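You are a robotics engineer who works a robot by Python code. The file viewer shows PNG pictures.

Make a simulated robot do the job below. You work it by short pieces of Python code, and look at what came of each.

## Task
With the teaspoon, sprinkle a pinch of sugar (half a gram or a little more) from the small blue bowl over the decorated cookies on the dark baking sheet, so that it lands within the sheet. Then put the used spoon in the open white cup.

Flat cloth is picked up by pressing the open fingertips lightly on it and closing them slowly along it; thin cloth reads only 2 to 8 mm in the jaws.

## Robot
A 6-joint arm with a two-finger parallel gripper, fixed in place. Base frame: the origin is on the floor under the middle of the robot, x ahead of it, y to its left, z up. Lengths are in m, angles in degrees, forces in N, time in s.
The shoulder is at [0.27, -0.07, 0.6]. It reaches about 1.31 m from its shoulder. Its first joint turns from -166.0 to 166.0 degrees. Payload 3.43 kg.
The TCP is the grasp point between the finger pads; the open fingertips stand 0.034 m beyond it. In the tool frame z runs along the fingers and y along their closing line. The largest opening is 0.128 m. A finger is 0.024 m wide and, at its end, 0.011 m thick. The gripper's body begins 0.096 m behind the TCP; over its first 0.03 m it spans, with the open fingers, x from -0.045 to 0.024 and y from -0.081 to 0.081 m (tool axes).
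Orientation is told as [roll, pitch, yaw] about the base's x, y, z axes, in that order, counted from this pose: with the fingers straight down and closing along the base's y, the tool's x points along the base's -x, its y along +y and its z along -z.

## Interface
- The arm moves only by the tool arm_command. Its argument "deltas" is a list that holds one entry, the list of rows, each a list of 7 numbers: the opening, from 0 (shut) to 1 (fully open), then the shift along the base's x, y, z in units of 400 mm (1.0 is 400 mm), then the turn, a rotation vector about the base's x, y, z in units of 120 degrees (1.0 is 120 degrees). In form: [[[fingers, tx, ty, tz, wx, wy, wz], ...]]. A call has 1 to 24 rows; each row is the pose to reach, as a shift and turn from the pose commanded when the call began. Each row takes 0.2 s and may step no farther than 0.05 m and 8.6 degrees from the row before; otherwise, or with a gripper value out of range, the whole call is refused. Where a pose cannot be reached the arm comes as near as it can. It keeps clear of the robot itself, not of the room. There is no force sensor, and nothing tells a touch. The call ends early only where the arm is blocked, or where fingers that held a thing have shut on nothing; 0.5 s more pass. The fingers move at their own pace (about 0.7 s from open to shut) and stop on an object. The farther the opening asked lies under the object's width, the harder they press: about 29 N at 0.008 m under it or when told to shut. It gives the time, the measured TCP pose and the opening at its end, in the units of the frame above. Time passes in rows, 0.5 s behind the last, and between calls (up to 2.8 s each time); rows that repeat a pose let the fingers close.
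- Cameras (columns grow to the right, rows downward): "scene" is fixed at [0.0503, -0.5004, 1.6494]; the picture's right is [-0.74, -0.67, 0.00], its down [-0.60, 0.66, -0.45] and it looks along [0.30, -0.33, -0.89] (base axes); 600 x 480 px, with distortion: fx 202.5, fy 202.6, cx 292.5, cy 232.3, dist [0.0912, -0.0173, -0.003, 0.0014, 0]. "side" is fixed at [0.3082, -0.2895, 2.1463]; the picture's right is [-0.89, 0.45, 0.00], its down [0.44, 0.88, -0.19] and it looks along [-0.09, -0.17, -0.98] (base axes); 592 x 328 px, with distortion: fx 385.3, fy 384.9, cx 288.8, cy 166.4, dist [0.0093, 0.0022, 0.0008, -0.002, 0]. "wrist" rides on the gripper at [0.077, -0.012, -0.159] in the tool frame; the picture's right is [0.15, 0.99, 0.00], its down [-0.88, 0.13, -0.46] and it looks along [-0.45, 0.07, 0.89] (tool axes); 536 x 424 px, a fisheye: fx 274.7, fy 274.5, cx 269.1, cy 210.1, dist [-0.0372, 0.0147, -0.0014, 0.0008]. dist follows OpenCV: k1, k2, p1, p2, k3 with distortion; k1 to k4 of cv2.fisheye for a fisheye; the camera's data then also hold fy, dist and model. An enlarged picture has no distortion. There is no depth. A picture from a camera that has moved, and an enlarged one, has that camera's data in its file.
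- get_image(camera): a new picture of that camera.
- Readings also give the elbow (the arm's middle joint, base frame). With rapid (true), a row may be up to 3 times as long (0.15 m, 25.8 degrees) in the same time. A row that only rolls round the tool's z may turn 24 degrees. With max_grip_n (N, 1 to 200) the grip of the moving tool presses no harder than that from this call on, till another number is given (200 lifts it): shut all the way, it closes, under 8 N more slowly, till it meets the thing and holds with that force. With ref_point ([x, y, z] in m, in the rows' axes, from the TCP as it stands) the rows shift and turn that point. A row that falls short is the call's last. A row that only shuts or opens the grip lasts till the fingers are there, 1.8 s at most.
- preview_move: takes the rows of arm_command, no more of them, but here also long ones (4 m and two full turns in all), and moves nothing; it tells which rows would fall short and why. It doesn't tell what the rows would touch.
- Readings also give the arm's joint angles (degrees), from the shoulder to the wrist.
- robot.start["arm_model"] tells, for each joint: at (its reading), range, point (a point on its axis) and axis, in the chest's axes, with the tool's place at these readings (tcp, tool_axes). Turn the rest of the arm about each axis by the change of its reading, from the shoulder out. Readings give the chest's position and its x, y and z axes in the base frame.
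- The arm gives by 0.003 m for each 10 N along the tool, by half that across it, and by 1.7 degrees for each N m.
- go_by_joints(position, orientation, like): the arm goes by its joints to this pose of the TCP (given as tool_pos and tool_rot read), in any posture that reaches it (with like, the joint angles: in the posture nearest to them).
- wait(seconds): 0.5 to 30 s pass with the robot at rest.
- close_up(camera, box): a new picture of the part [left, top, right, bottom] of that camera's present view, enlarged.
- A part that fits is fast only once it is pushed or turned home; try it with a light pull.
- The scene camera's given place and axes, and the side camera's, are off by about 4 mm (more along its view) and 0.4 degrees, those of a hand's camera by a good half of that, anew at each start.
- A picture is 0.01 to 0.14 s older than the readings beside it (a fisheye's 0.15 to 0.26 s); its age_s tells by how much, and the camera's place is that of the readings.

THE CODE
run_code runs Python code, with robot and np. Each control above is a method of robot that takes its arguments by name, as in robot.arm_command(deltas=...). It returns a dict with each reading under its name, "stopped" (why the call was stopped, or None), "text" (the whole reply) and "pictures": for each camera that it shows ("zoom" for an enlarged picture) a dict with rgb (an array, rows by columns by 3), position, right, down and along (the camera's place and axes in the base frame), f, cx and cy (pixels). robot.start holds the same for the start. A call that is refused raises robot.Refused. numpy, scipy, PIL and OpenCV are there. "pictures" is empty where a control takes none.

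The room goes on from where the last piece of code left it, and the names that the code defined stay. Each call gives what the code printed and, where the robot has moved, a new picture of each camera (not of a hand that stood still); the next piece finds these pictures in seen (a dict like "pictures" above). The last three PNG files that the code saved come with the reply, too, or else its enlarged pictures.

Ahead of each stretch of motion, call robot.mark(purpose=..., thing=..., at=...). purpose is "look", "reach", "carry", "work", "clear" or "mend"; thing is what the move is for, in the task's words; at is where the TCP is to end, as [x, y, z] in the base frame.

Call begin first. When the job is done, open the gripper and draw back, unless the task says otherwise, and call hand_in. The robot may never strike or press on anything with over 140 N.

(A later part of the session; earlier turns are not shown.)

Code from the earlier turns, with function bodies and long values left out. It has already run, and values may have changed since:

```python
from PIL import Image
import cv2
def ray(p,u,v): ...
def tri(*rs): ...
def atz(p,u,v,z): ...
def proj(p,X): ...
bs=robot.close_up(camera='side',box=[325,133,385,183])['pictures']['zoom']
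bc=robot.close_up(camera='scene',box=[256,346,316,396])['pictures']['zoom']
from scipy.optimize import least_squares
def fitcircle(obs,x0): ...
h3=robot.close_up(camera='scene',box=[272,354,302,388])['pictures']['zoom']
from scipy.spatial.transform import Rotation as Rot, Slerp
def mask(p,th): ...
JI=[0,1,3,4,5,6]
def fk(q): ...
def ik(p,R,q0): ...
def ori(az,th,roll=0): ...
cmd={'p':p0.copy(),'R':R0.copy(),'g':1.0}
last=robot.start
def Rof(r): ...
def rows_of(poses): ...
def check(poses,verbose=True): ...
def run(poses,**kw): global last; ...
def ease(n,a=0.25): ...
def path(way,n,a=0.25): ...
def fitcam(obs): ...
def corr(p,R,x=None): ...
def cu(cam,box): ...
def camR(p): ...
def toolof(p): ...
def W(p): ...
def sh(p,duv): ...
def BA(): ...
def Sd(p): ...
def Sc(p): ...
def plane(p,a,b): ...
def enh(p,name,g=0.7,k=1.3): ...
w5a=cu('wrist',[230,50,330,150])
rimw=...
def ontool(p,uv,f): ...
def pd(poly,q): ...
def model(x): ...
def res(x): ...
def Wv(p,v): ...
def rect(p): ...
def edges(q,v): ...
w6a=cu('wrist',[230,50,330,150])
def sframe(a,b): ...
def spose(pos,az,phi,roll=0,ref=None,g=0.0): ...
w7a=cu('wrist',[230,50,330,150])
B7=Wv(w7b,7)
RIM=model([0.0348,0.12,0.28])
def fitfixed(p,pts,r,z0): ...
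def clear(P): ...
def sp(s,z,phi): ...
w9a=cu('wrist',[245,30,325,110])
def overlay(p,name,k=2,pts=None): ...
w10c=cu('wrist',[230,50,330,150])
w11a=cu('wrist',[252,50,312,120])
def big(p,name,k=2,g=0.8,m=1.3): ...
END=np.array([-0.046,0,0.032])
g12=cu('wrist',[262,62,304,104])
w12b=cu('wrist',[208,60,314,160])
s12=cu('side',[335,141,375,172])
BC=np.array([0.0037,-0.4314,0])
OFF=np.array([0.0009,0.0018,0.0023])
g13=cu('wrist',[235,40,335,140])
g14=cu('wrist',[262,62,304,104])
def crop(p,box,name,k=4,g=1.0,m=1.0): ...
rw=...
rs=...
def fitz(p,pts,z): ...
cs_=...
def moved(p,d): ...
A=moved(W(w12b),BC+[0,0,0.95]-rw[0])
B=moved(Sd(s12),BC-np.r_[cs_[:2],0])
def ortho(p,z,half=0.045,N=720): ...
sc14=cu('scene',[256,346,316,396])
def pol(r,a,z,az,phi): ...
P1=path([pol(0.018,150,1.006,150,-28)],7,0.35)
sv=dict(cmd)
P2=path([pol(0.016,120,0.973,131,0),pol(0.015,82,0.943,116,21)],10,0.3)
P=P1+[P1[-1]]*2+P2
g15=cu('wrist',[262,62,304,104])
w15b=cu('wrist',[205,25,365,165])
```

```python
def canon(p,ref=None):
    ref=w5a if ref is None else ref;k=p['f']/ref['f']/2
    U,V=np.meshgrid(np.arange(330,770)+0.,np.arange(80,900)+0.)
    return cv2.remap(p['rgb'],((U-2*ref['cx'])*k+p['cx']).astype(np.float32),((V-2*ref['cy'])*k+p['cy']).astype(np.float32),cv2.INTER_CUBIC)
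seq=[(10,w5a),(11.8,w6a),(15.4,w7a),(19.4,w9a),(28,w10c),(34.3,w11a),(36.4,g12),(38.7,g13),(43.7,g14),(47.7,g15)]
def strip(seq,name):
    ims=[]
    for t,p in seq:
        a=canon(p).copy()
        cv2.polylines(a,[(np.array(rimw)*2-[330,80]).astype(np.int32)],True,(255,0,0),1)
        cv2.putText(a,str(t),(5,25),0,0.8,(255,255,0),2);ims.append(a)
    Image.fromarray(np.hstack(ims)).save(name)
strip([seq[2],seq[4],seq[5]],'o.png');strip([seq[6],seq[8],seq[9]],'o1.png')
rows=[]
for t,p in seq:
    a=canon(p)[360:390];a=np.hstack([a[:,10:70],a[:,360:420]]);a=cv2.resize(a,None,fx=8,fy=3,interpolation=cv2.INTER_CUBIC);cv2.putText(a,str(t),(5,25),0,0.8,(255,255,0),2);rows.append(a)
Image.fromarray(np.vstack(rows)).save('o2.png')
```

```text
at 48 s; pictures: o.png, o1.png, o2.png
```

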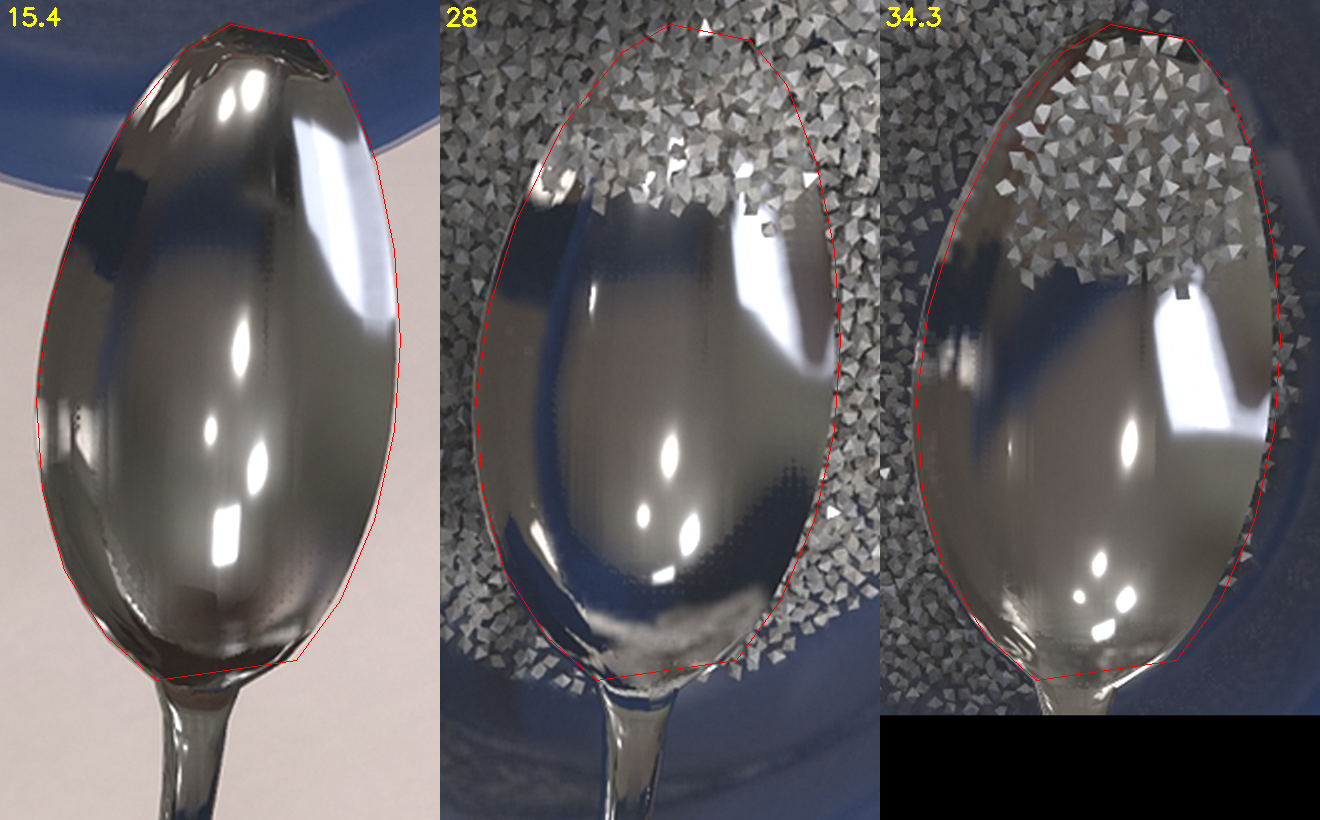

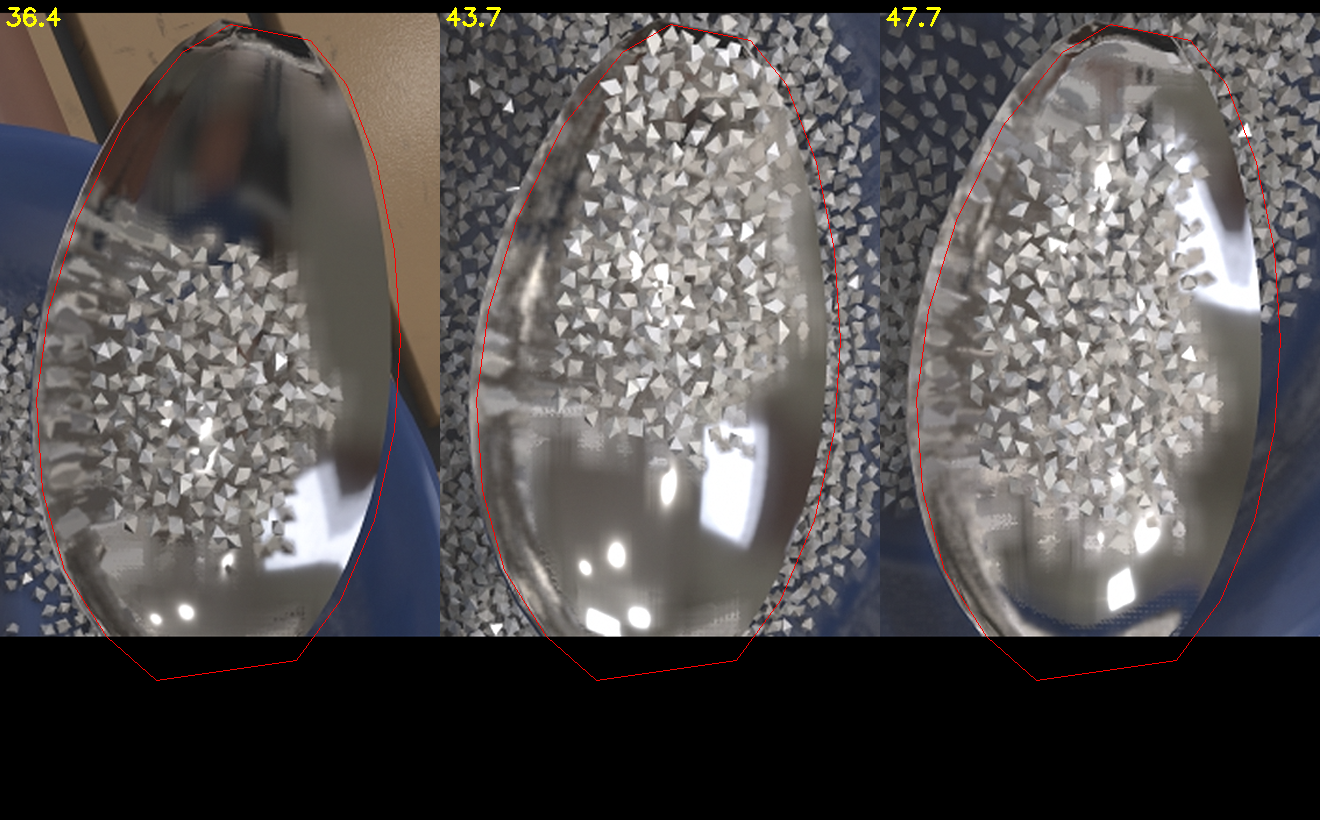

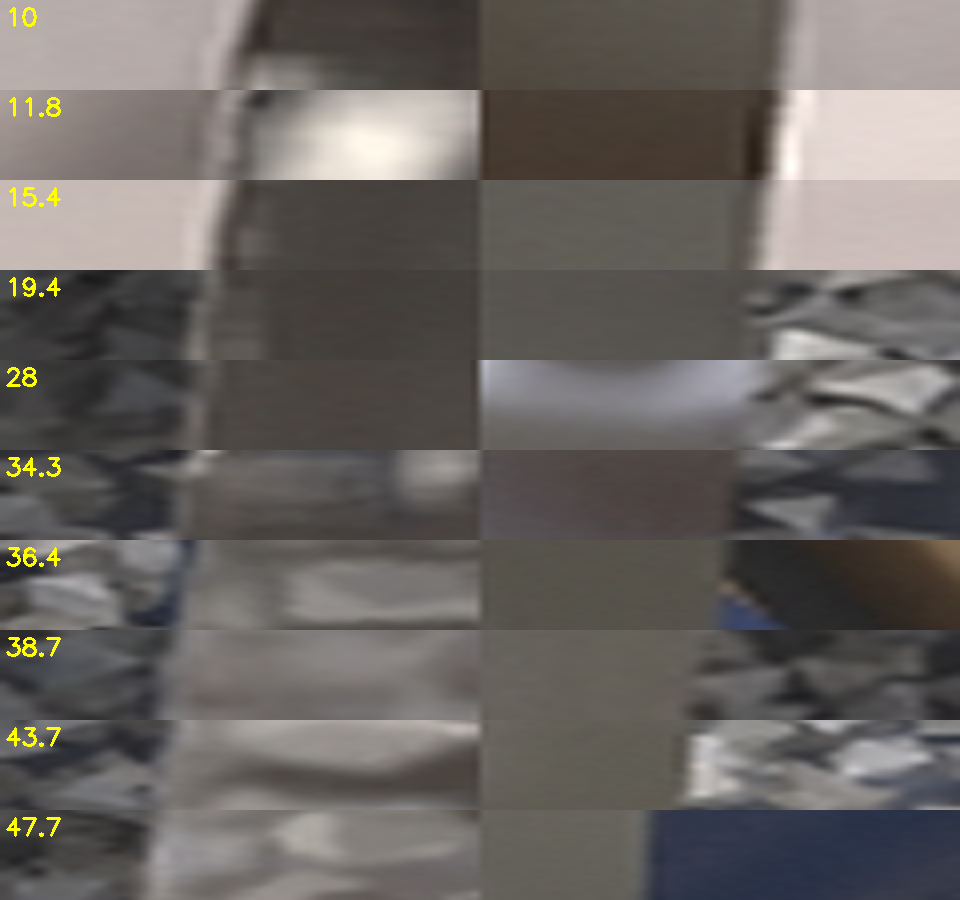

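```python
SF=sframe(0.12,0.354);TIP=np.array([0.0947,-0.003,0.0375])
q=np.array(last['joint angles'])
for az_ in (115,130,145,160,180,200):
    o=[]
    for pos,phi,roll in [([0.04,-0.52,0.975],0,5),([0.10,-0.64,0.965],0,8),([0.12,-0.68,0.96],8,8),([0.14,-0.71,0.955],30,5),([0.138,-0.795,0.955],45,0),([0.275,-0.75,0.955],60,0),([0.29,-0.75,0.96],75,0)]:
        p,R,_=spose(pos,az_,phi,roll);qq,e=ik(p,R,q);w=fk(qq)[2][5];o.append('%d/%d (%.2f %.2f)'%(qq[4],qq[5],w[1],w[2]))
    print(az_,o)
print('cup')
for az_ in (90,105,120,135,150):
  for roll in (0,19):
    o=[]
    for pos,phi in [([0.464,-0.85,1.04],75),([0.464,-0.85,0.93],75)]:
        p,R,_=spose(pos,az_,phi,roll);qq,e=ik(p,R,[75,10,0,80,30,40,-40]);w=fk(qq)[2][5];o.append((np.round(qq[JI]),np.round(w,2)))
    print(az_,roll,o)
k1=cu('scene',[330,140,450,240]);k2=cu('side',[270,0,350,50])
```

```text
115 ['5/110 (-0.67 1.24)', '4/111 (-0.78 1.23)', '9/106 (-0.78 1.24)', '25/90 (-0.72 1.25)', '40/85 (-0.75 1.23)', '52/66 (-0.64 1.19)', '70/61 (-0.59 1.15)']
130 ['1/110 (-0.66 1.24)', '2/110 (-0.77 1.23)', '8/107 (-0.78 1.24)', '27/97 (-0.74 1.25)', '42/97 (-0.78 1.23)', '54/80 (-0.68 1.19)', '70/77 (-0.64 1.15)']
145 ['-1/109 (-0.65 1.24)', '-1/109 (-0.76 1.23)', '6/108 (-0.78 1.24)', '26/104 (-0.75 1.25)', '43/109 (-0.82 1.23)', '55/93 (-0.73 1.19)', '68/92 (-0.70 1.15)']
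160 ['-5/108 (-0.63 1.24)', '-4/107 (-0.73 1.23)', '3/108 (-0.76 1.24)', '25/111 (-0.77 1.25)', '43/120 (-0.85 1.23)', '54/106 (-0.78 1.19)', '67/105 (-0.76 1.15)']
180 ['-9/105 (-0.59 1.24)', '-7/104 (-0.69 1.23)', '0/107 (-0.73 1.24)', '21/118 (-0.78 1.25)', '42/136 (-0.89 1.23)', '53/123 (-0.84 1.19)', '66/123 (-0.84 1.15)']
200 ['-13/101 (-0.54 1.24)', '-10/100 (-0.65 1.23)', '-3/105 (-0.70 1.24)', '14/123 (-0.78 1.25)', '42/152 (-0.91 1.23)', '50/138 (-0.89 1.19)', '67/140 (-0.91 1.15)']
cup
90 0 [(array([ 79.,   4.,  84.,  23.,  25., -19.]), array([ 0.37, -0.63,  1.23])), (array([ 79.,   4.,  97.,  43.,  14., -40.]), array([ 0.37, -0.63,  1.12]))]
90 19 [(array([ 70.,   5.,  82., -36.,  31.,  40.]), array([ 0.46, -0.62,  1.23])), (array([ 70.,   5.,  95., -55.,  22.,  61.]), array([ 0.46, -0.62,  1.12]))]
105 0 [(array([ 85.,   7.,  81.,  51.,  38., -50.]), array([ 0.32, -0.66,  1.23])), (array([ 85.,   6.,  94.,  67.,  31., -70.]), array([ 0.32, -0.66,  1.12]))]
105 19 [(array([76.,  4., 83.,  4., 24., -4.]), array([ 0.4 , -0.63,  1.23])), (array([76.,  4., 96.,  9., 11., -9.]), array([ 0.4 , -0.63,  1.12]))]
120 0 [(array([ 89.,  11.,  75.,  61.,  55., -64.]), array([ 0.28, -0.71,  1.23])), (array([ 89.,  11.,  89.,  70.,  49., -79.]), array([ 0.28, -0.71,  1.12]))]
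120 19 [(array([ 82.,   6.,  82.,  41.,  33., -45.]), array([ 0.35, -0.65,  1.23])), (array([ 82.,   5.,  95.,  59.,  25., -65.]), array([ 0.35, -0.65,  1.12]))]
135 0 [(array([ 92.,  17.,  67.,  66.,  72., -71.]), array([ 0.25, -0.76,  1.23])), (array([ 92.,  16.,  81.,  70.,  66., -84.]), array([ 0.25, -0.76,  1.12]))]
135 19 [(array([ 87.,   9.,  78.,  57.,  49., -64.]), array([ 0.3 , -0.69,  1.23])), (array([ 87.,   9.,  91.,  68.,  43., -80.]), array([ 0.3 , -0.69,  1.12]))]
150 0 [(array([ 93.,  24.,  56.,  68.,  88., -73.]), array([ 0.23, -0.82,  1.23])), (array([ 93.,  23.,  72.,  69.,  83., -87.]), array([ 0.23, -0.82,  1.12]))]
150 19 [(array([ 91.,  14.,  71.,  63.,  66., -73.]), array([ 0.26, -0.73,  1.23])), (array([ 91.,  13.,  85.,  69.,  60., -87.]), array([ 0.26, -0.73,  1.12]))]
at 48 s; pictures: 132_zoom.png, 133_zoom.png
```

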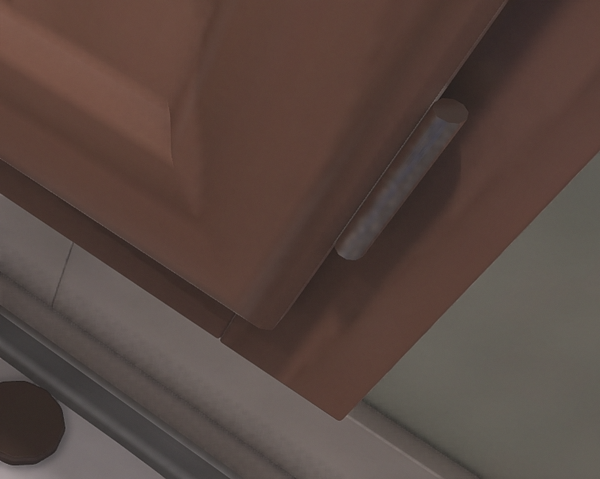

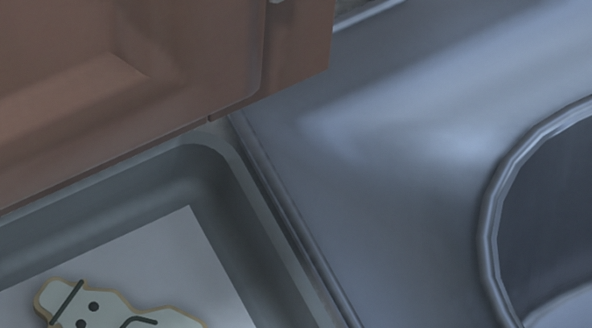

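```python
print('cabinet underside',tri(ray(Sc(k1),341,421),ray(Sd(k2),328,68)),tri(ray(Sc(k1),220,339),ray(Sd(k2),209,121)))
RIM=(RIM-[0,0,0.029])@Rot.from_euler('x',4,degrees=True).as_matrix().T+[0,0,0.029]
under=[TIP-SF[:,0]*d+SF[:,2]*k for d,k in [(0,0.001),(0.005,0.004),(0.012,0.0065),(0.02,0.008),(0.028,0.0085),(0.036,0.007),(0.043,0.004),(0.05,0.002),(0.055,0.002),(0.06,0.002),(0.065,0.002),(0.07,0.0025),(0.078,0.003)]]+list(RIM)+[np.array([0.012,y,0.034]) for y in (-0.014,0,0.014)]
P=path([pol(0.0135,68,0.930,116,28.5),pol(0.016,80,0.9230,116,31),pol(0.021,95,0.9246,116,27),pol(0.026,105,0.9278,117,23.5),pol(0.0305,111,0.9335,118,19),pol(0.0325,114,0.942,120,12.5),pol(0.030,116,0.953,124,5),pol(0.018,120,0.972,134,-4)],22,0.12)
clear(P);check(P,False)
robot.mark(purpose='work',thing='sugar in the small blue bowl',at=[float(x) for x in P[-1][0]])
r16=run(P)
g16=cu('wrist',[262,62,304,104]);crop(g16,(80,0,420,480),'o.png',3,1.2,1.3)
w16b=cu('wrist',[205,25,365,165]);big(w16b,'o1.png',1,1,1.3)
strip([(47.7,g15),(52.7,g16)],'o2.png')
```

```text
cabinet underside (array([ 0.029 , -0.7186,  1.373 ]), array([0.0004, 0.0004])) (array([ 0.0745, -0.7181,  1.3742]), array([0.0006, 0.0006]))
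tip s 0.0003 z 0.9421 phi 21 clear 0.0080 at 7
tip s -0.0007 z 0.9399 phi 23 clear 0.0068 at 7
tip s -0.0021 z 0.9360 phi 25 clear 0.0048 at 7
tip s -0.0030 z 0.9317 phi 28 clear 0.0026 at 7
tip s -0.0021 z 0.9257 phi 30 clear 0.0008 at 8
tip s 0.0010 z 0.9226 phi 30 clear 0.0000 at 9
tip s 0.0049 z 0.9247 phi 27 clear 0.0009 at 0
tip s 0.0091 z 0.9270 phi 24 clear 0.0005 at 0
tip s 0.0123 z 0.9302 phi 22 clear 0.0013 at 0
tip s 0.0149 z 0.9337 phi 19 clear 0.0019 at 0
tip s 0.0164 z 0.9371 phi 16 clear 0.0023 at 0
tip s 0.0170 z 0.9406 phi 14 clear 0.0036 at 0
tip s 0.0175 z 0.9441 phi 11 clear 0.0044 at 11
tip s 0.0174 z 0.9476 phi 9 clear 0.0046 at 11
tip s 0.0170 z 0.9511 phi 6 clear 0.0052 at 11
tip s 0.0165 z 0.9545 phi 4 clear 0.0061 at 11
tip s 0.0158 z 0.9581 phi 2 clear 0.0072 at 11
tip s 0.0149 z 0.9618 phi 0 clear 0.0089 at 11
tip s 0.0137 z 0.9656 phi -1 clear 0.0110 at 10
tip s 0.0124 z 0.9691 phi -3 clear 0.0130 at 10
tip s 0.0114 z 0.9713 phi -4 clear 0.0144 at 9
tip s 0.0111 z 0.9720 phi -4 clear 0.0148 at 9
every row is in reach
clock: 52.7
tool_pos: [0.0592, -0.4921, 0.9908]
tool_rot: [19.7, 10.4, -43.6]
finger_gap: 0.0066
joint angles: [115.1, 3.3, 0.0, 85.3, -3.3, 113.3, -70.4]
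elbow: [0.2378, -0.1421, 1.1681]
joints allow a turn about the tool's z of: [240.0, -100.0]
chest position: [0.2699, -0.0012, 0.5992]
chest axes: [[1.0, 0.0, -0.0009], [0.0, 1.0, 0.0019], [0.0009, -0.0019, 1.0]]
stopped None err [0.0001 0.0015 0.0026] [-0.0034 -0.0669  0.0895]
at 53 s; pictures: scene, wrist, side, o.png, o1.png, o2.png
```

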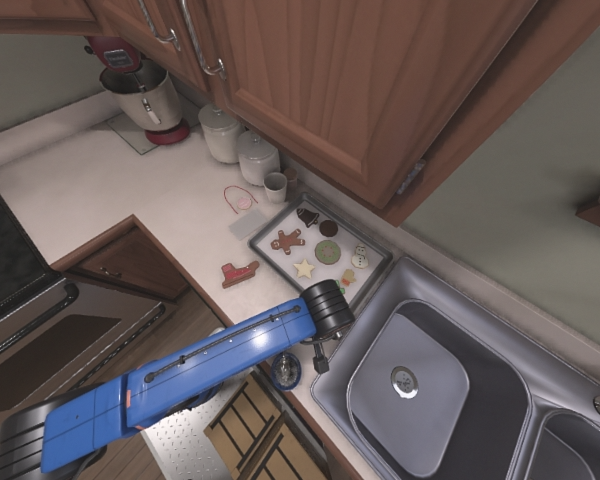

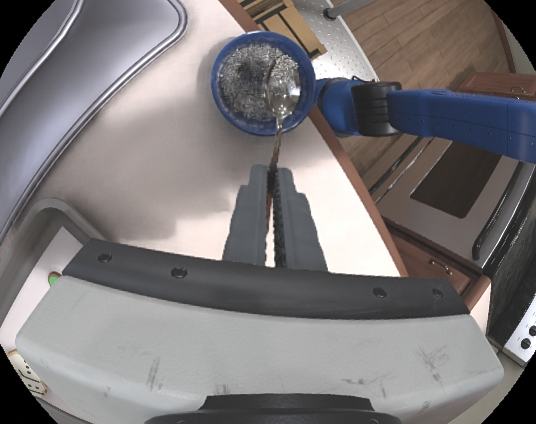

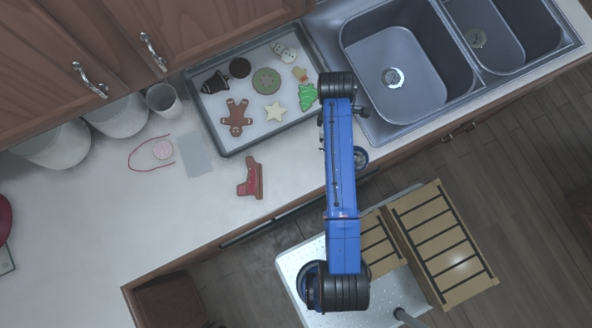

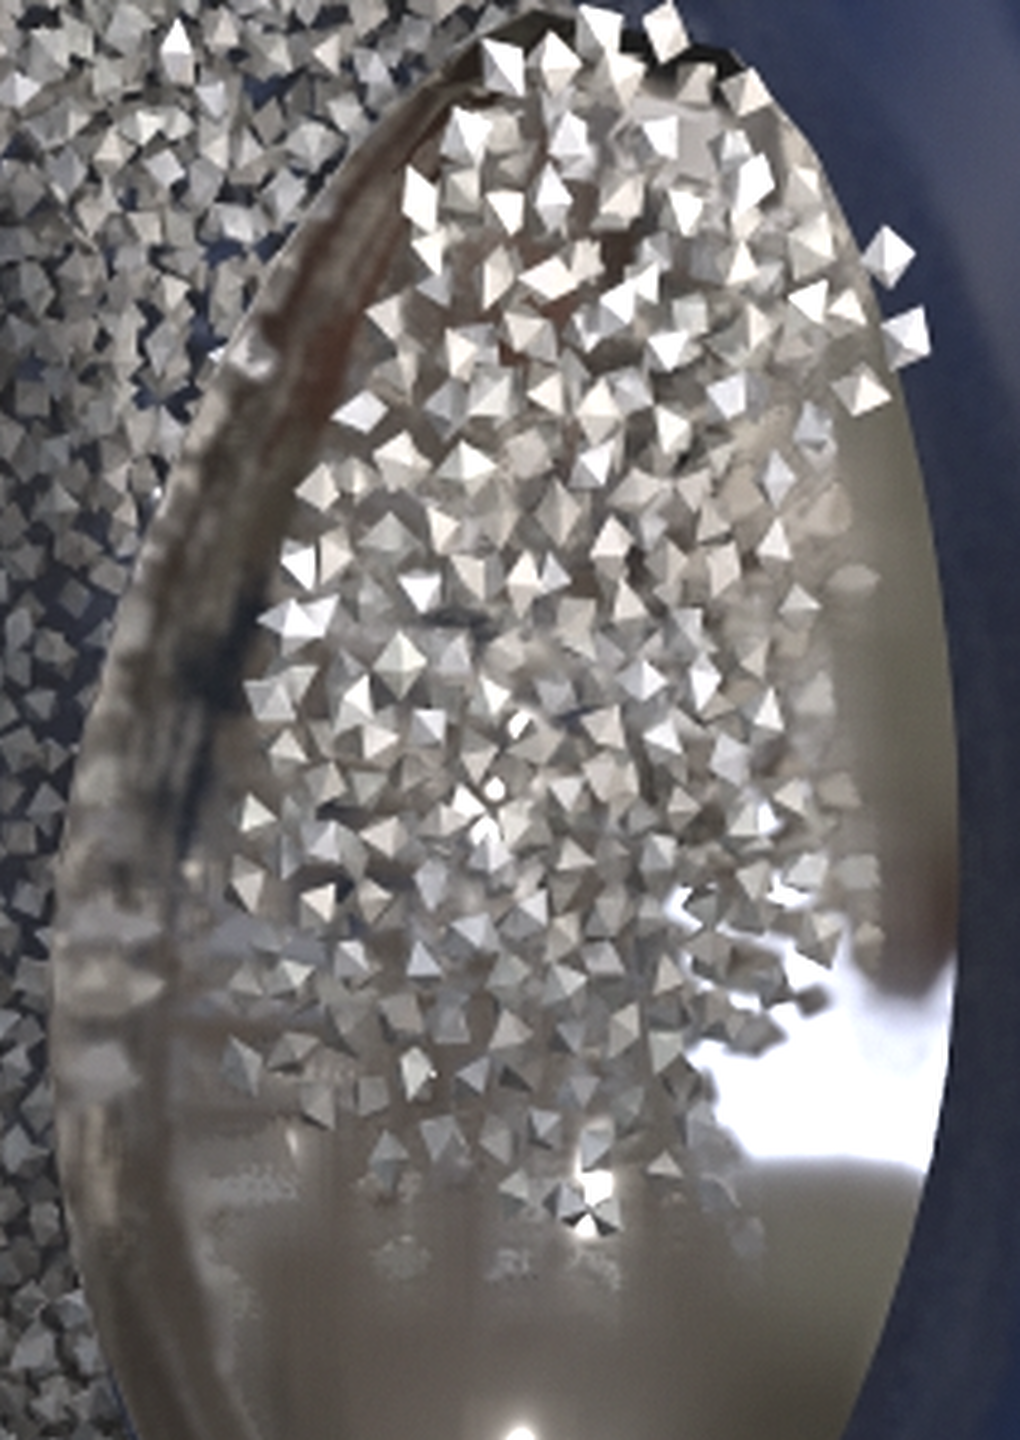

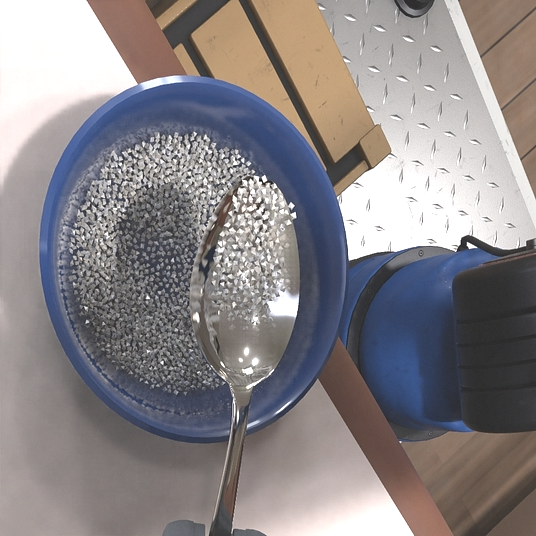

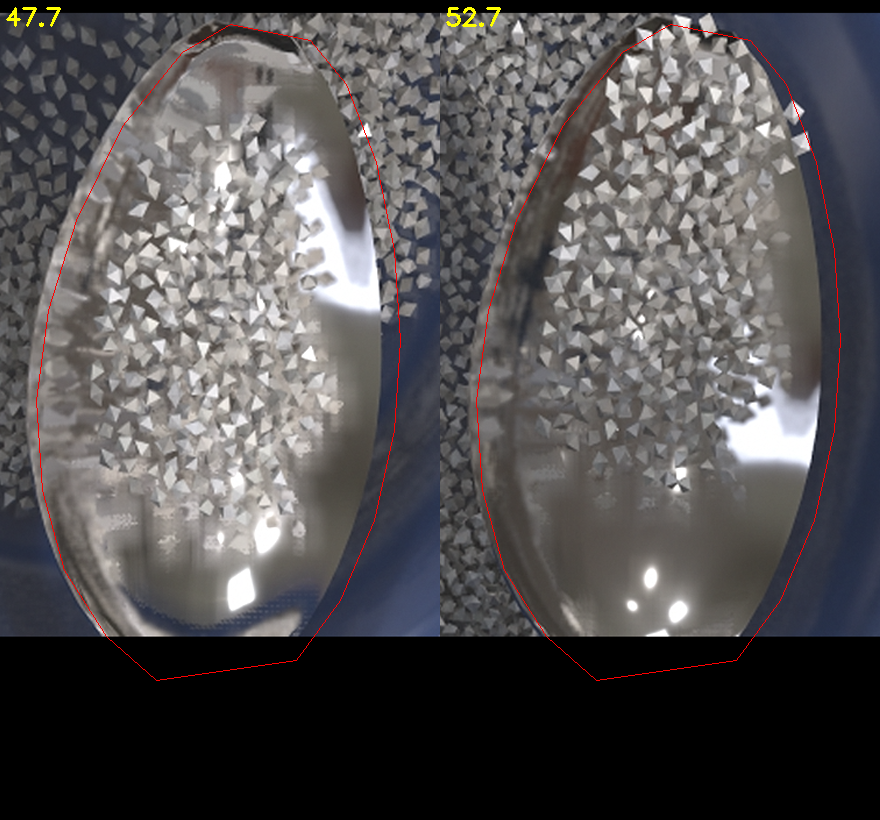

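```python
from scipy.ndimage import gaussian_filter as gf, maximum_filter
def spec(p,z,half=0.028,N=560):
    a=ortho(p,z,half,N).astype(float)[...,:2].mean(2);a=a/(gf(a,25)+1)-1
    y,x=np.mgrid[:N,:N];r=np.hypot(x-N/2,y-N/2);a*=np.clip((N/2*0.95-r)/30,0,1)
    F=np.abs(np.fft.fftshift(np.fft.fft2(a)))**2
    return a,F,np.array([F[(r>=k-.5)&(r<k+.5)].mean() for k in range(1,70)])
ims=[]
for nm,p in (('scene',Sc(h3)),('wrist',B7),('side',Sd(bs))):
    a,F,pr=spec(p,0.9295);k=np.arange(1,70);pr=gf(pr,1);print(nm,[(round(56/kk,2),int(100*v/pr[20:].max())) for kk,v in zip(k[24:56:2],pr[24:56:2])])
    ac=np.fft.fftshift(np.fft.ifft2(np.fft.ifftshift(F)).real);y,x=np.mgrid[:560,:560];r=np.hypot(x-280,y-280)
    print([(kk/10,int(1000*ac[(r>=kk-.5)&(r<kk+.5)].mean()/ac.max())) for kk in range(10,36)])
    ims.append(ortho(p,0.9295,0.033,660))
Image.fromarray(np.clip(1.2*np.hstack(ims[:2]),0,255).astype(np.uint8)).save('o.png')
```

```text
scene [(np.float64(2.24), 27), (np.float64(2.07), 25), (np.float64(1.93), 30), (np.float64(1.81), 39), (np.float64(1.7), 58), (np.float64(1.6), 95), (np.float64(1.51), 90), (np.float64(1.44), 63), (np.float64(1.37), 36), (np.float64(1.3), 27), (np.float64(1.24), 19), (np.float64(1.19), 14), (np.float64(1.14), 11), (np.float64(1.1), 10), (np.float64(1.06), 8), (np.float64(1.02), 6)]
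[(1.0, -154), (1.1, -130), (1.2, -82), (1.3, -34), (1.4, 18), (1.5, 58), (1.6, 81), (1.7, 88), (1.8, 79), (1.9, 57), (2.0, 28), (2.1, 1), (2.2, -30), (2.3, -50), (2.4, -62), (2.5, -62), (2.6, -54), (2.7, -38), (2.8, -16), (2.9, 2), (3.0, 21), (3.1, 32), (3.2, 38), (3.3, 44), (3.4, 31), (3.5, 27)]
wrist [(np.float64(2.24), 43), (np.float64(2.07), 44), (np.float64(1.93), 56), (np.float64(1.81), 73), (np.float64(1.7), 79), (np.float64(1.6), 100), (np.float64(1.51), 76), (np.float64(1.44), 55), (np.float64(1.37), 33), (np.float64(1.3), 25), (np.float64(1.24), 20), (np.float64(1.19), 17), (np.float64(1.14), 14), (np.float64(1.1), 14), (np.float64(1.06), 12), (np.float64(1.02), 11)]
[(1.0, -103), (1.1, -91), (1.2, -76), (1.3, -43), (1.4, -10), (1.5, 15), (1.6, 45), (1.7, 58), (1.8, 63), (1.9, 54), (2.0, 41), (2.1, 23), (2.2, 2), (2.3, -9), (2.4, -22), (2.5, -30), (2.6, -33), (2.7, -30), (2.8, -20), (2.9, -12), (3.0, -1), (3.1, 7), (3.2, 13), (3.3, 20), (3.4, 20), (3.5, 19)]
side [(np.float64(2.24), 74), (np.float64(2.07), 72), (np.float64(1.93), 72), (np.float64(1.81), 79), (np.float64(1.7), 90), (np.float64(1.6), 99), (np.float64(1.51), 70), (np.float64(1.44), 47), (np.float64(1.37), 26), (np.float64(1.3), 14), (np.float64(1.24), 8), (np.float64(1.19), 4), (np.float64(1.14), 3), (np.float64(1.1), 1), (np.float64(1.06), 1), (np.float64(1.02), 0)]
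[(1.0, -95), (1.1, -112), (1.2, -105), (1.3, -81), (1.4, -46), (1.5, -12), (1.6, 18), (1.7, 40), (1.8, 48), (1.9, 46), (2.0, 35), (2.1, 17), (2.2, 0), (2.3, -21), (2.4, -34), (2.5, -42), (2.6, -45), (2.7, -40), (2.8, -30), (2.9, -19), (3.0, -6), (3.1, 4), (3.2, 12), (3.3, 19), (3.4, 17), (3.5, 16)]
at 53 s; pictures: o.png
```

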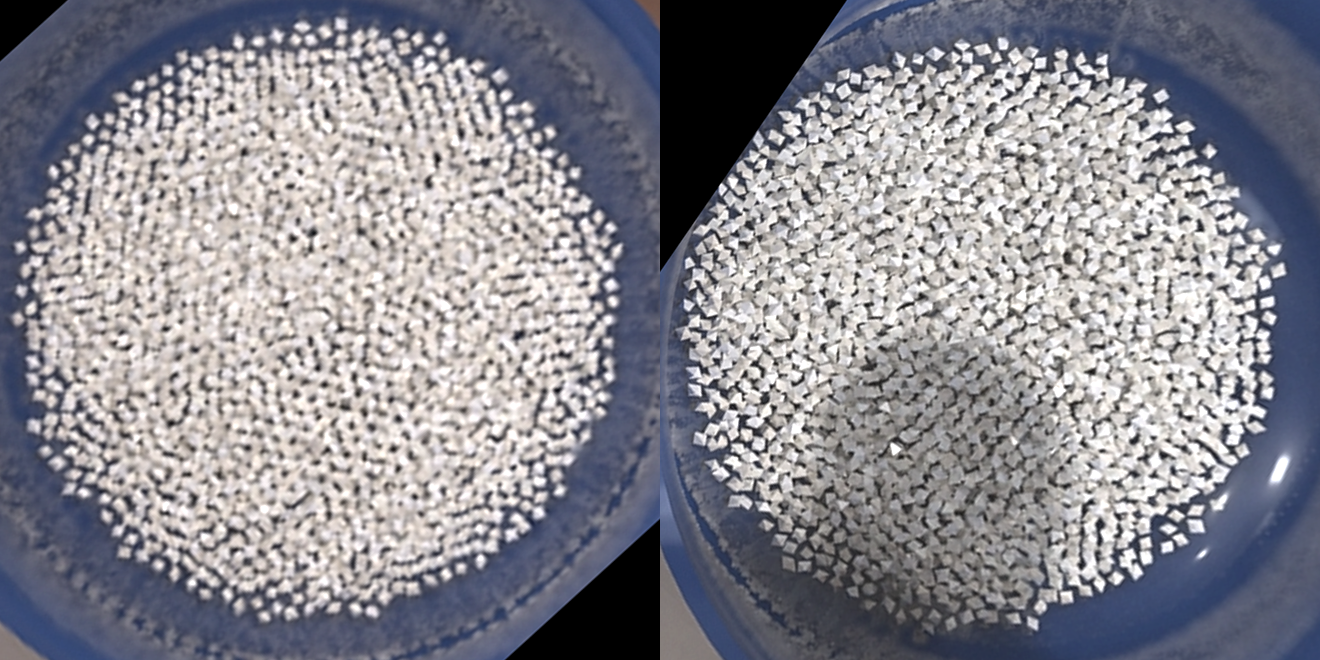

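```python
P=path([spose([0.015,-0.475,0.980],150,-4,0),spose([0.085,-0.62,0.978],166,0,3),spose([0.135,-0.705,0.966],160,12,5)],17,0.3)
check(P);print([round((p+OFF+R@END)[2],3) for p,R,_ in P])
pv=robot.preview_move(deltas=[rows_of(P)])['text']
if 'every row is in reach' in pv:
    robot.mark(purpose='carry',thing='sugar in the teaspoon',at=[float(x) for x in P[-1][0]])
    r17=run(P)
    g17=cu('wrist',[262,62,304,104]);strip([(52.7,g16),(57,g17)],'o2.png')
    w17=cu('wrist',[150,10,370,190]);big(w17,'o1.png',2,1,1.0)
```

```text
[ 0.06  -0.495  0.989] step 0.002 0.6 [115.   4.  86.  -3. 113. -70.] wr [ 0.03 -0.59  1.22] el [ 0.24 -0.14  1.17] g 0.00
[ 0.064 -0.498  0.99 ] step 0.005 1.9 [114.   4.  85.  -4. 113. -72.] wr [ 0.04 -0.59  1.22] el [ 0.24 -0.14  1.17] g 0.00
[ 0.07  -0.503  0.991] step 0.009 3.0 [112.   4.  85.  -5. 113. -73.] wr [ 0.05 -0.6   1.22] el [ 0.24 -0.15  1.17] g 0.00
[ 0.08  -0.512  0.993] step 0.013 4.0 [111.   4.  84.  -5. 113. -76.] wr [ 0.07 -0.61  1.23] el [ 0.24 -0.15  1.17] g 0.00
[ 0.092 -0.525  0.995] step 0.018 4.5 [108.   5.  83.  -6. 113. -78.] wr [ 0.09 -0.62  1.23] el [ 0.24 -0.16  1.17] g 0.00
[ 0.106 -0.542  0.997] step 0.022 4.2 [106.   6.  82.  -7. 113. -80.] wr [ 0.11 -0.64  1.23] el [ 0.24 -0.17  1.16] g 0.00
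[ 0.122 -0.562  0.998] step 0.026 4.3 [103.   7.  80.  -7. 113. -82.] wr [ 0.13 -0.65  1.23] el [ 0.24 -0.18  1.16] g 0.00
[ 0.139 -0.585  0.999] step 0.028 4.0 [101.   9.  78.  -7. 113. -84.] wr [ 0.15 -0.67  1.23] el [ 0.24 -0.2   1.16] g 0.00
[ 0.155 -0.609  1.   ] step 0.029 3.4 [ 99.  10.  75.  -7. 113. -85.] wr [ 0.17 -0.69  1.24] el [ 0.25 -0.22  1.15] g 0.00
[ 0.17  -0.634  1.001] step 0.029 2.4 [ 98.  12.  72.  -6. 113. -86.] wr [ 0.18 -0.71  1.24] el [ 0.25 -0.24  1.15] g 0.00
[ 0.183 -0.658  1.002] step 0.027 1.6 [ 97.  14.  69.  -5. 113. -85.] wr [ 0.19 -0.73  1.24] el [ 0.25 -0.26  1.14] g 0.00
[ 0.194 -0.681  1.004] step 0.026 2.5 [ 96.  17.  66.  -2. 113. -83.] wr [ 0.2  -0.75  1.25] el [ 0.25 -0.28  1.14] g 0.00
[ 0.204 -0.703  1.006] step 0.023 3.2 [ 96.  19.  62.   1. 114. -82.] wr [ 0.19 -0.77  1.25] el [ 0.24 -0.29  1.13] g 0.00
[ 0.21  -0.719  1.007] step 0.018 3.1 [ 97.  20.  60.   4. 114. -80.] wr [ 0.19 -0.78  1.25] el [ 0.24 -0.31  1.12] g 0.00
[ 0.215 -0.732  1.008] step 0.013 2.5 [ 97.  21.  58.   7. 114. -78.] wr [ 0.18 -0.79  1.25] el [ 0.24 -0.32  1.12] g 0.00
[ 0.218 -0.739  1.009] step 0.008 1.6 [ 97.  22.  57.   8. 114. -77.] wr [ 0.18 -0.79  1.25] el [ 0.24 -0.32  1.11] g 0.00
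[ 0.218 -0.741  1.009] step 0.003 0.5 [ 97.  22.  56.   9. 114. -77.] wr [ 0.18 -0.79  1.25] el [ 0.24 -0.33  1.11] g 0.00
every row is in reach
[np.float64(0.953), np.float64(0.954), np.float64(0.956), np.float64(0.958), np.float64(0.96), np.float64(0.961), np.float64(0.963), np.float64(0.964), np.float64(0.965), np.float64(0.967), np.float64(0.969), np.float64(0.972), np.float64(0.976), np.float64(0.98), np.float64(0.983), np.float64(0.985), np.float64(0.985)]
clock: 56.5
tool_pos: [0.2199, -0.74, 1.0114]
tool_rot: [14.0, -5.2, -18.5]
finger_gap: 0.0066
joint angles: [97.3, 21.8, 0.0, 56.5, 8.5, 114.1, -76.9]
elbow: [0.2357, -0.3228, 1.1141]
joints allow a turn about the tool's z of: [250.0, -90.0]
chest position: [0.27, -0.0018, 0.5991]
chest axes: [[1.0, 0.0, -0.001], [0.0, 1.0, 0.0029], [0.001, -0.0029, 1.0]]
stopped None err [0.0015 0.0012 0.0019] [-0.0495  0.1924 -0.2114]
at 57 s; pictures: scene, wrist, side, o2.png, o1.png
```

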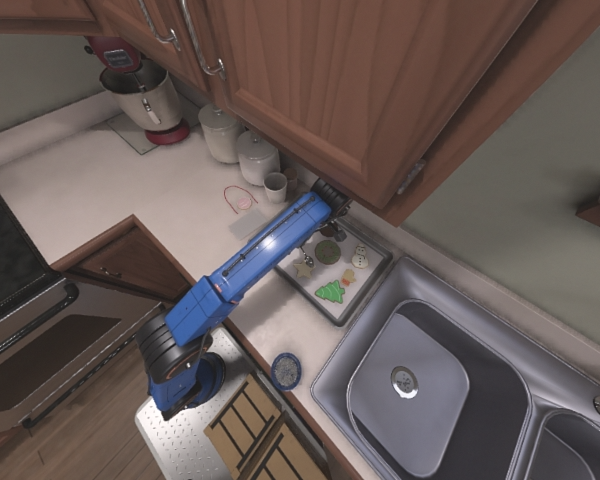

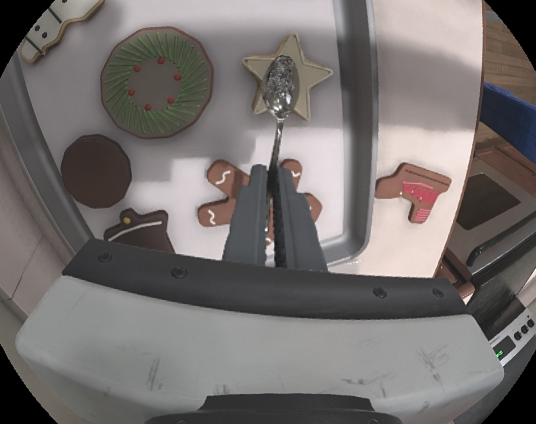

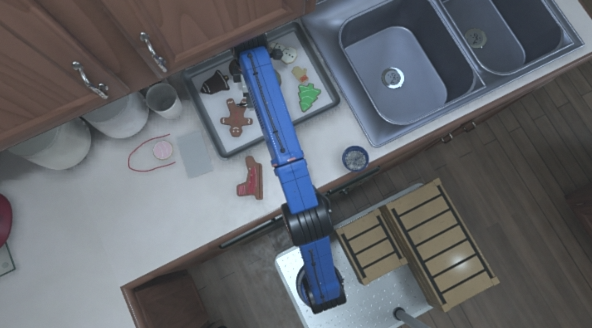

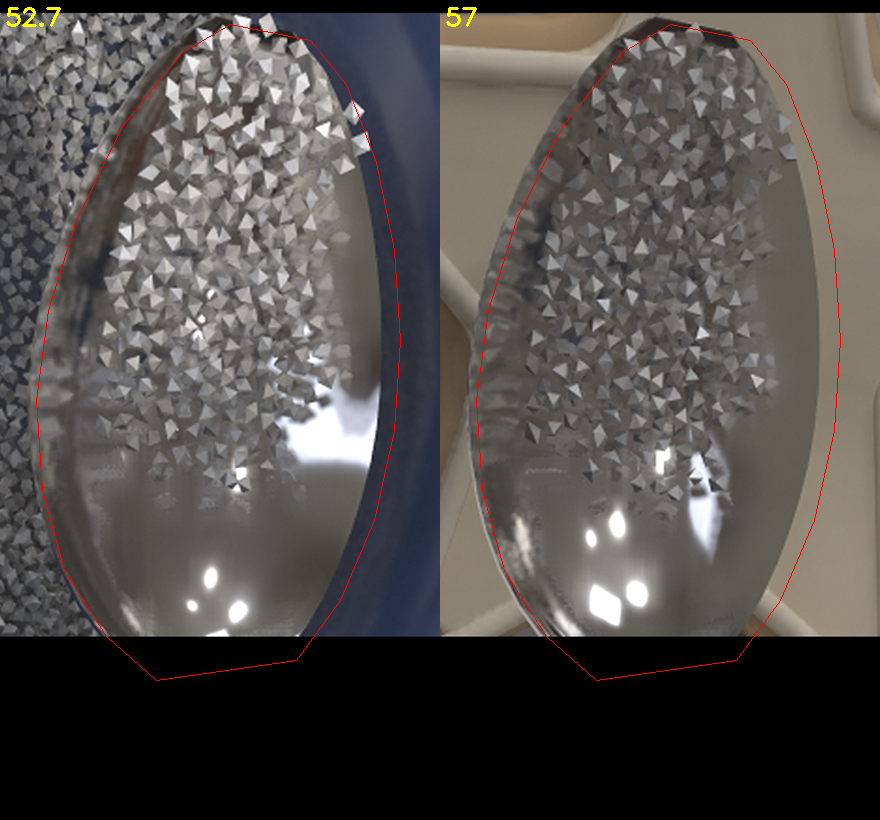

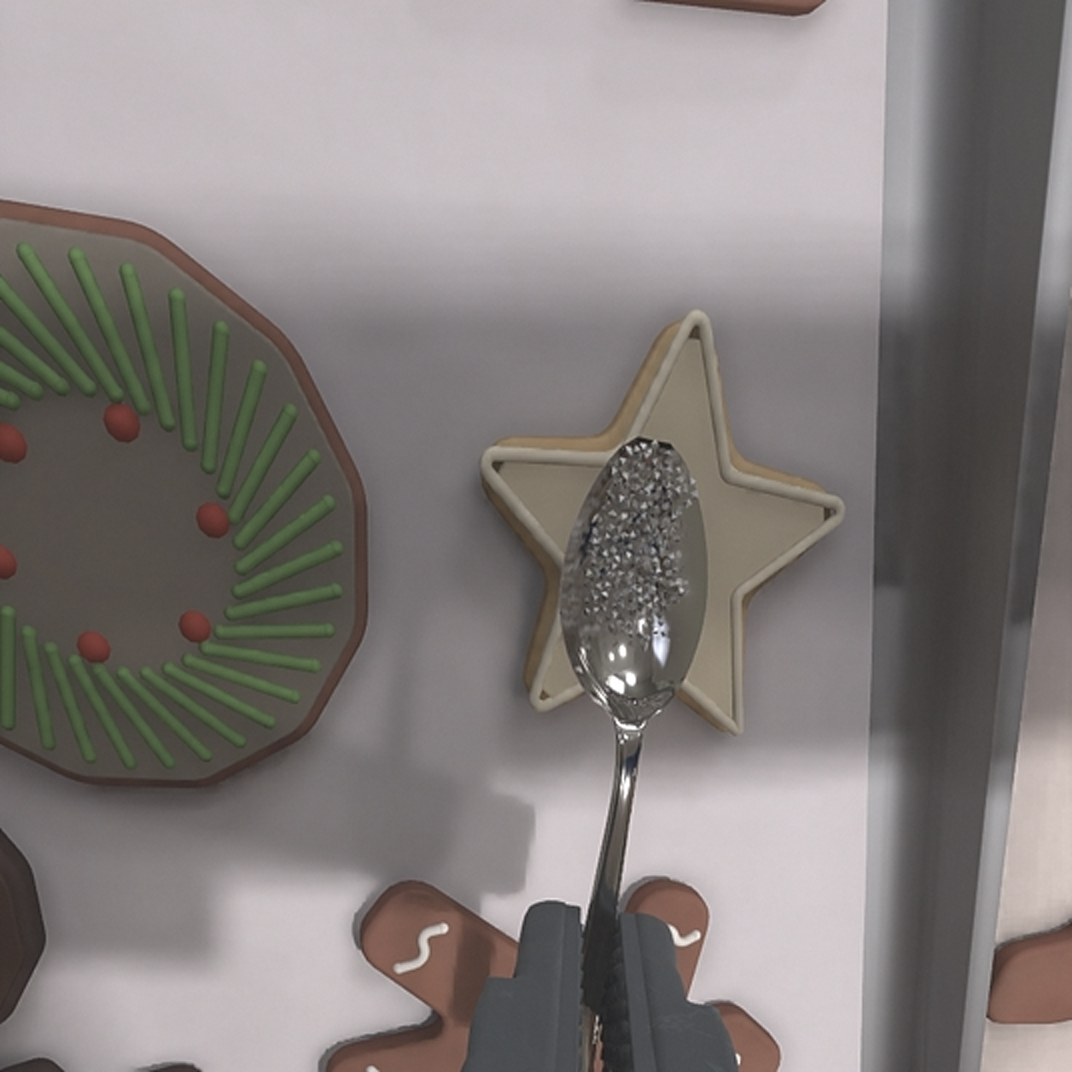

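```python
ww=W(seen['wrist'])
for nm,uv in (('star',(287,80)),('wreath',(156,83)),('man',(265,195))): print(nm,atz(ww,*uv,0.929))
P=path([spose([0.143,-0.700,0.953],142,32,2),spose([0.140,-0.735,0.951],134,37,0),spose([0.125,-0.795,0.951],129,41,0),spose([0.150,-0.812,0.951],127,46,0)],18,0.2)
check(P)
pv=robot.preview_move(deltas=[rows_of(P)])['text']
if 'every row is in reach' in pv:
    robot.mark(purpose='work',thing='sugar over the decorated cookies',at=[float(x) for x in P[-1][0]])
    r18=run(P)
    g18=cu('wrist',[262,62,304,104]);strip([(57,g17),(61,g18)],'o2.png')
    w18=cu('wrist',[190,0,440,190]);big(w18,'o1.png',2,1,1.1)
```

```text
star [ 0.1621 -0.6959  0.929 ]
wreath [ 0.1389 -0.8021  0.929 ]
man [ 0.2705 -0.7322  0.929 ]
[ 0.218 -0.741  1.01 ] step 0.001 0.7 [ 98.  22.  56.   9. 114. -77.] wr [ 0.17 -0.79  1.25] el [ 0.24 -0.33  1.11] g 0.00
[ 0.217 -0.741  1.011] step 0.002 2.1 [ 98.  22.  57.  11. 113. -76.] wr [ 0.17 -0.79  1.25] el [ 0.23 -0.32  1.11] g 0.00
[ 0.214 -0.742  1.013] step 0.003 3.4 [100.  22.  57.  14. 112. -75.] wr [ 0.15 -0.78  1.25] el [ 0.23 -0.32  1.12] g 0.00
[ 0.211 -0.742  1.016] step 0.004 4.4 [101.  21.  58.  18. 111. -73.] wr [ 0.13 -0.77  1.25] el [ 0.22 -0.31  1.12] g 0.00
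[ 0.207 -0.743  1.019] step 0.005 4.4 [103.  20.  59.  21. 109. -72.] wr [ 0.11 -0.77  1.25] el [ 0.22 -0.31  1.12] g 0.00
[ 0.203 -0.745  1.021] step 0.005 4.1 [104.  20.  61.  25. 108. -71.] wr [ 0.1  -0.76  1.25] el [ 0.21 -0.3   1.12] g 0.00
[ 0.199 -0.747  1.023] step 0.005 3.8 [105.  19.  62.  27. 106. -69.] wr [ 0.08 -0.75  1.25] el [ 0.21 -0.29  1.12] g 0.00
[ 0.194 -0.749  1.025] step 0.005 3.5 [107.  19.  63.  30. 105. -68.] wr [ 0.07 -0.75  1.24] el [ 0.2  -0.29  1.13] g 0.00
[ 0.189 -0.757  1.026] step 0.010 3.3 [108.  19.  63.  32. 103. -67.] wr [ 0.06 -0.74  1.24] el [ 0.2  -0.29  1.13] g 0.00
[ 0.184 -0.772  1.027] step 0.016 3.0 [108.  20.  61.  34. 102. -65.] wr [ 0.05 -0.75  1.24] el [ 0.19 -0.3   1.12] g 0.00
[ 0.178 -0.788  1.028] step 0.017 2.5 [109.  22.  59.  36. 101. -64.] wr [ 0.04 -0.76  1.23] el [ 0.19 -0.31  1.11] g 0.00
[ 0.171 -0.805  1.03 ] step 0.019 1.9 [109.  23.  57.  37. 101. -62.] wr [ 0.03 -0.77  1.23] el [ 0.18 -0.32  1.11] g 0.00
[ 0.162 -0.824  1.031] step 0.020 1.6 [109.  25.  54.  37. 101. -61.] wr [ 0.02 -0.78  1.23] el [ 0.17 -0.34  1.1 ] g 0.00
[ 0.157 -0.84   1.032] step 0.017 1.7 [110.  27.  52.  38. 100. -60.] wr [ 0.01 -0.79  1.23] el [ 0.17 -0.35  1.09] g 0.00
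[ 0.158 -0.849  1.034] step 0.010 2.1 [110.  27.  52.  40.  99. -60.] wr [ 0.01 -0.79  1.23] el [ 0.17 -0.35  1.09] g 0.00
[ 0.166 -0.854  1.035] step 0.010 2.2 [110.  26.  53.  41.  96. -60.] wr [ 0.01 -0.79  1.23] el [ 0.17 -0.35  1.09] g 0.00
[ 0.172 -0.857  1.037] step 0.007 1.5 [109.  26.  54.  42.  95. -60.] wr [ 0.02 -0.79  1.22] el [ 0.17 -0.34  1.1 ] g 0.00
[ 0.175 -0.857  1.037] step 0.002 0.5 [109.  26.  55.  43.  94. -60.] wr [ 0.02 -0.79  1.22] el [ 0.18 -0.34  1.1 ] g 0.00
every row is in reach
clock: 60.5
tool_pos: [0.1752, -0.8565, 1.0386]
tool_rot: [17.6, -39.5, -50.4]
finger_gap: 0.0061
joint angles: [109.3, 25.3, 0.0, 54.8, 42.7, 94.2, -59.9]
elbow: [0.1767, -0.3435, 1.1013]
joints allow a turn about the tool's z of: [230.0, -110.0]
chest position: [0.2699, -0.0019, 0.5992]
chest axes: [[1.0, -0.0001, -0.0008], [0.0001, 1.0, 0.0029], [0.0008, -0.0029, 1.0]]
stopped None err [0.0006 0.0008 0.0014] [ 0.1168 -0.134  -0.1885]
at 61 s; pictures: scene, wrist, side, o2.png, o1.png
```

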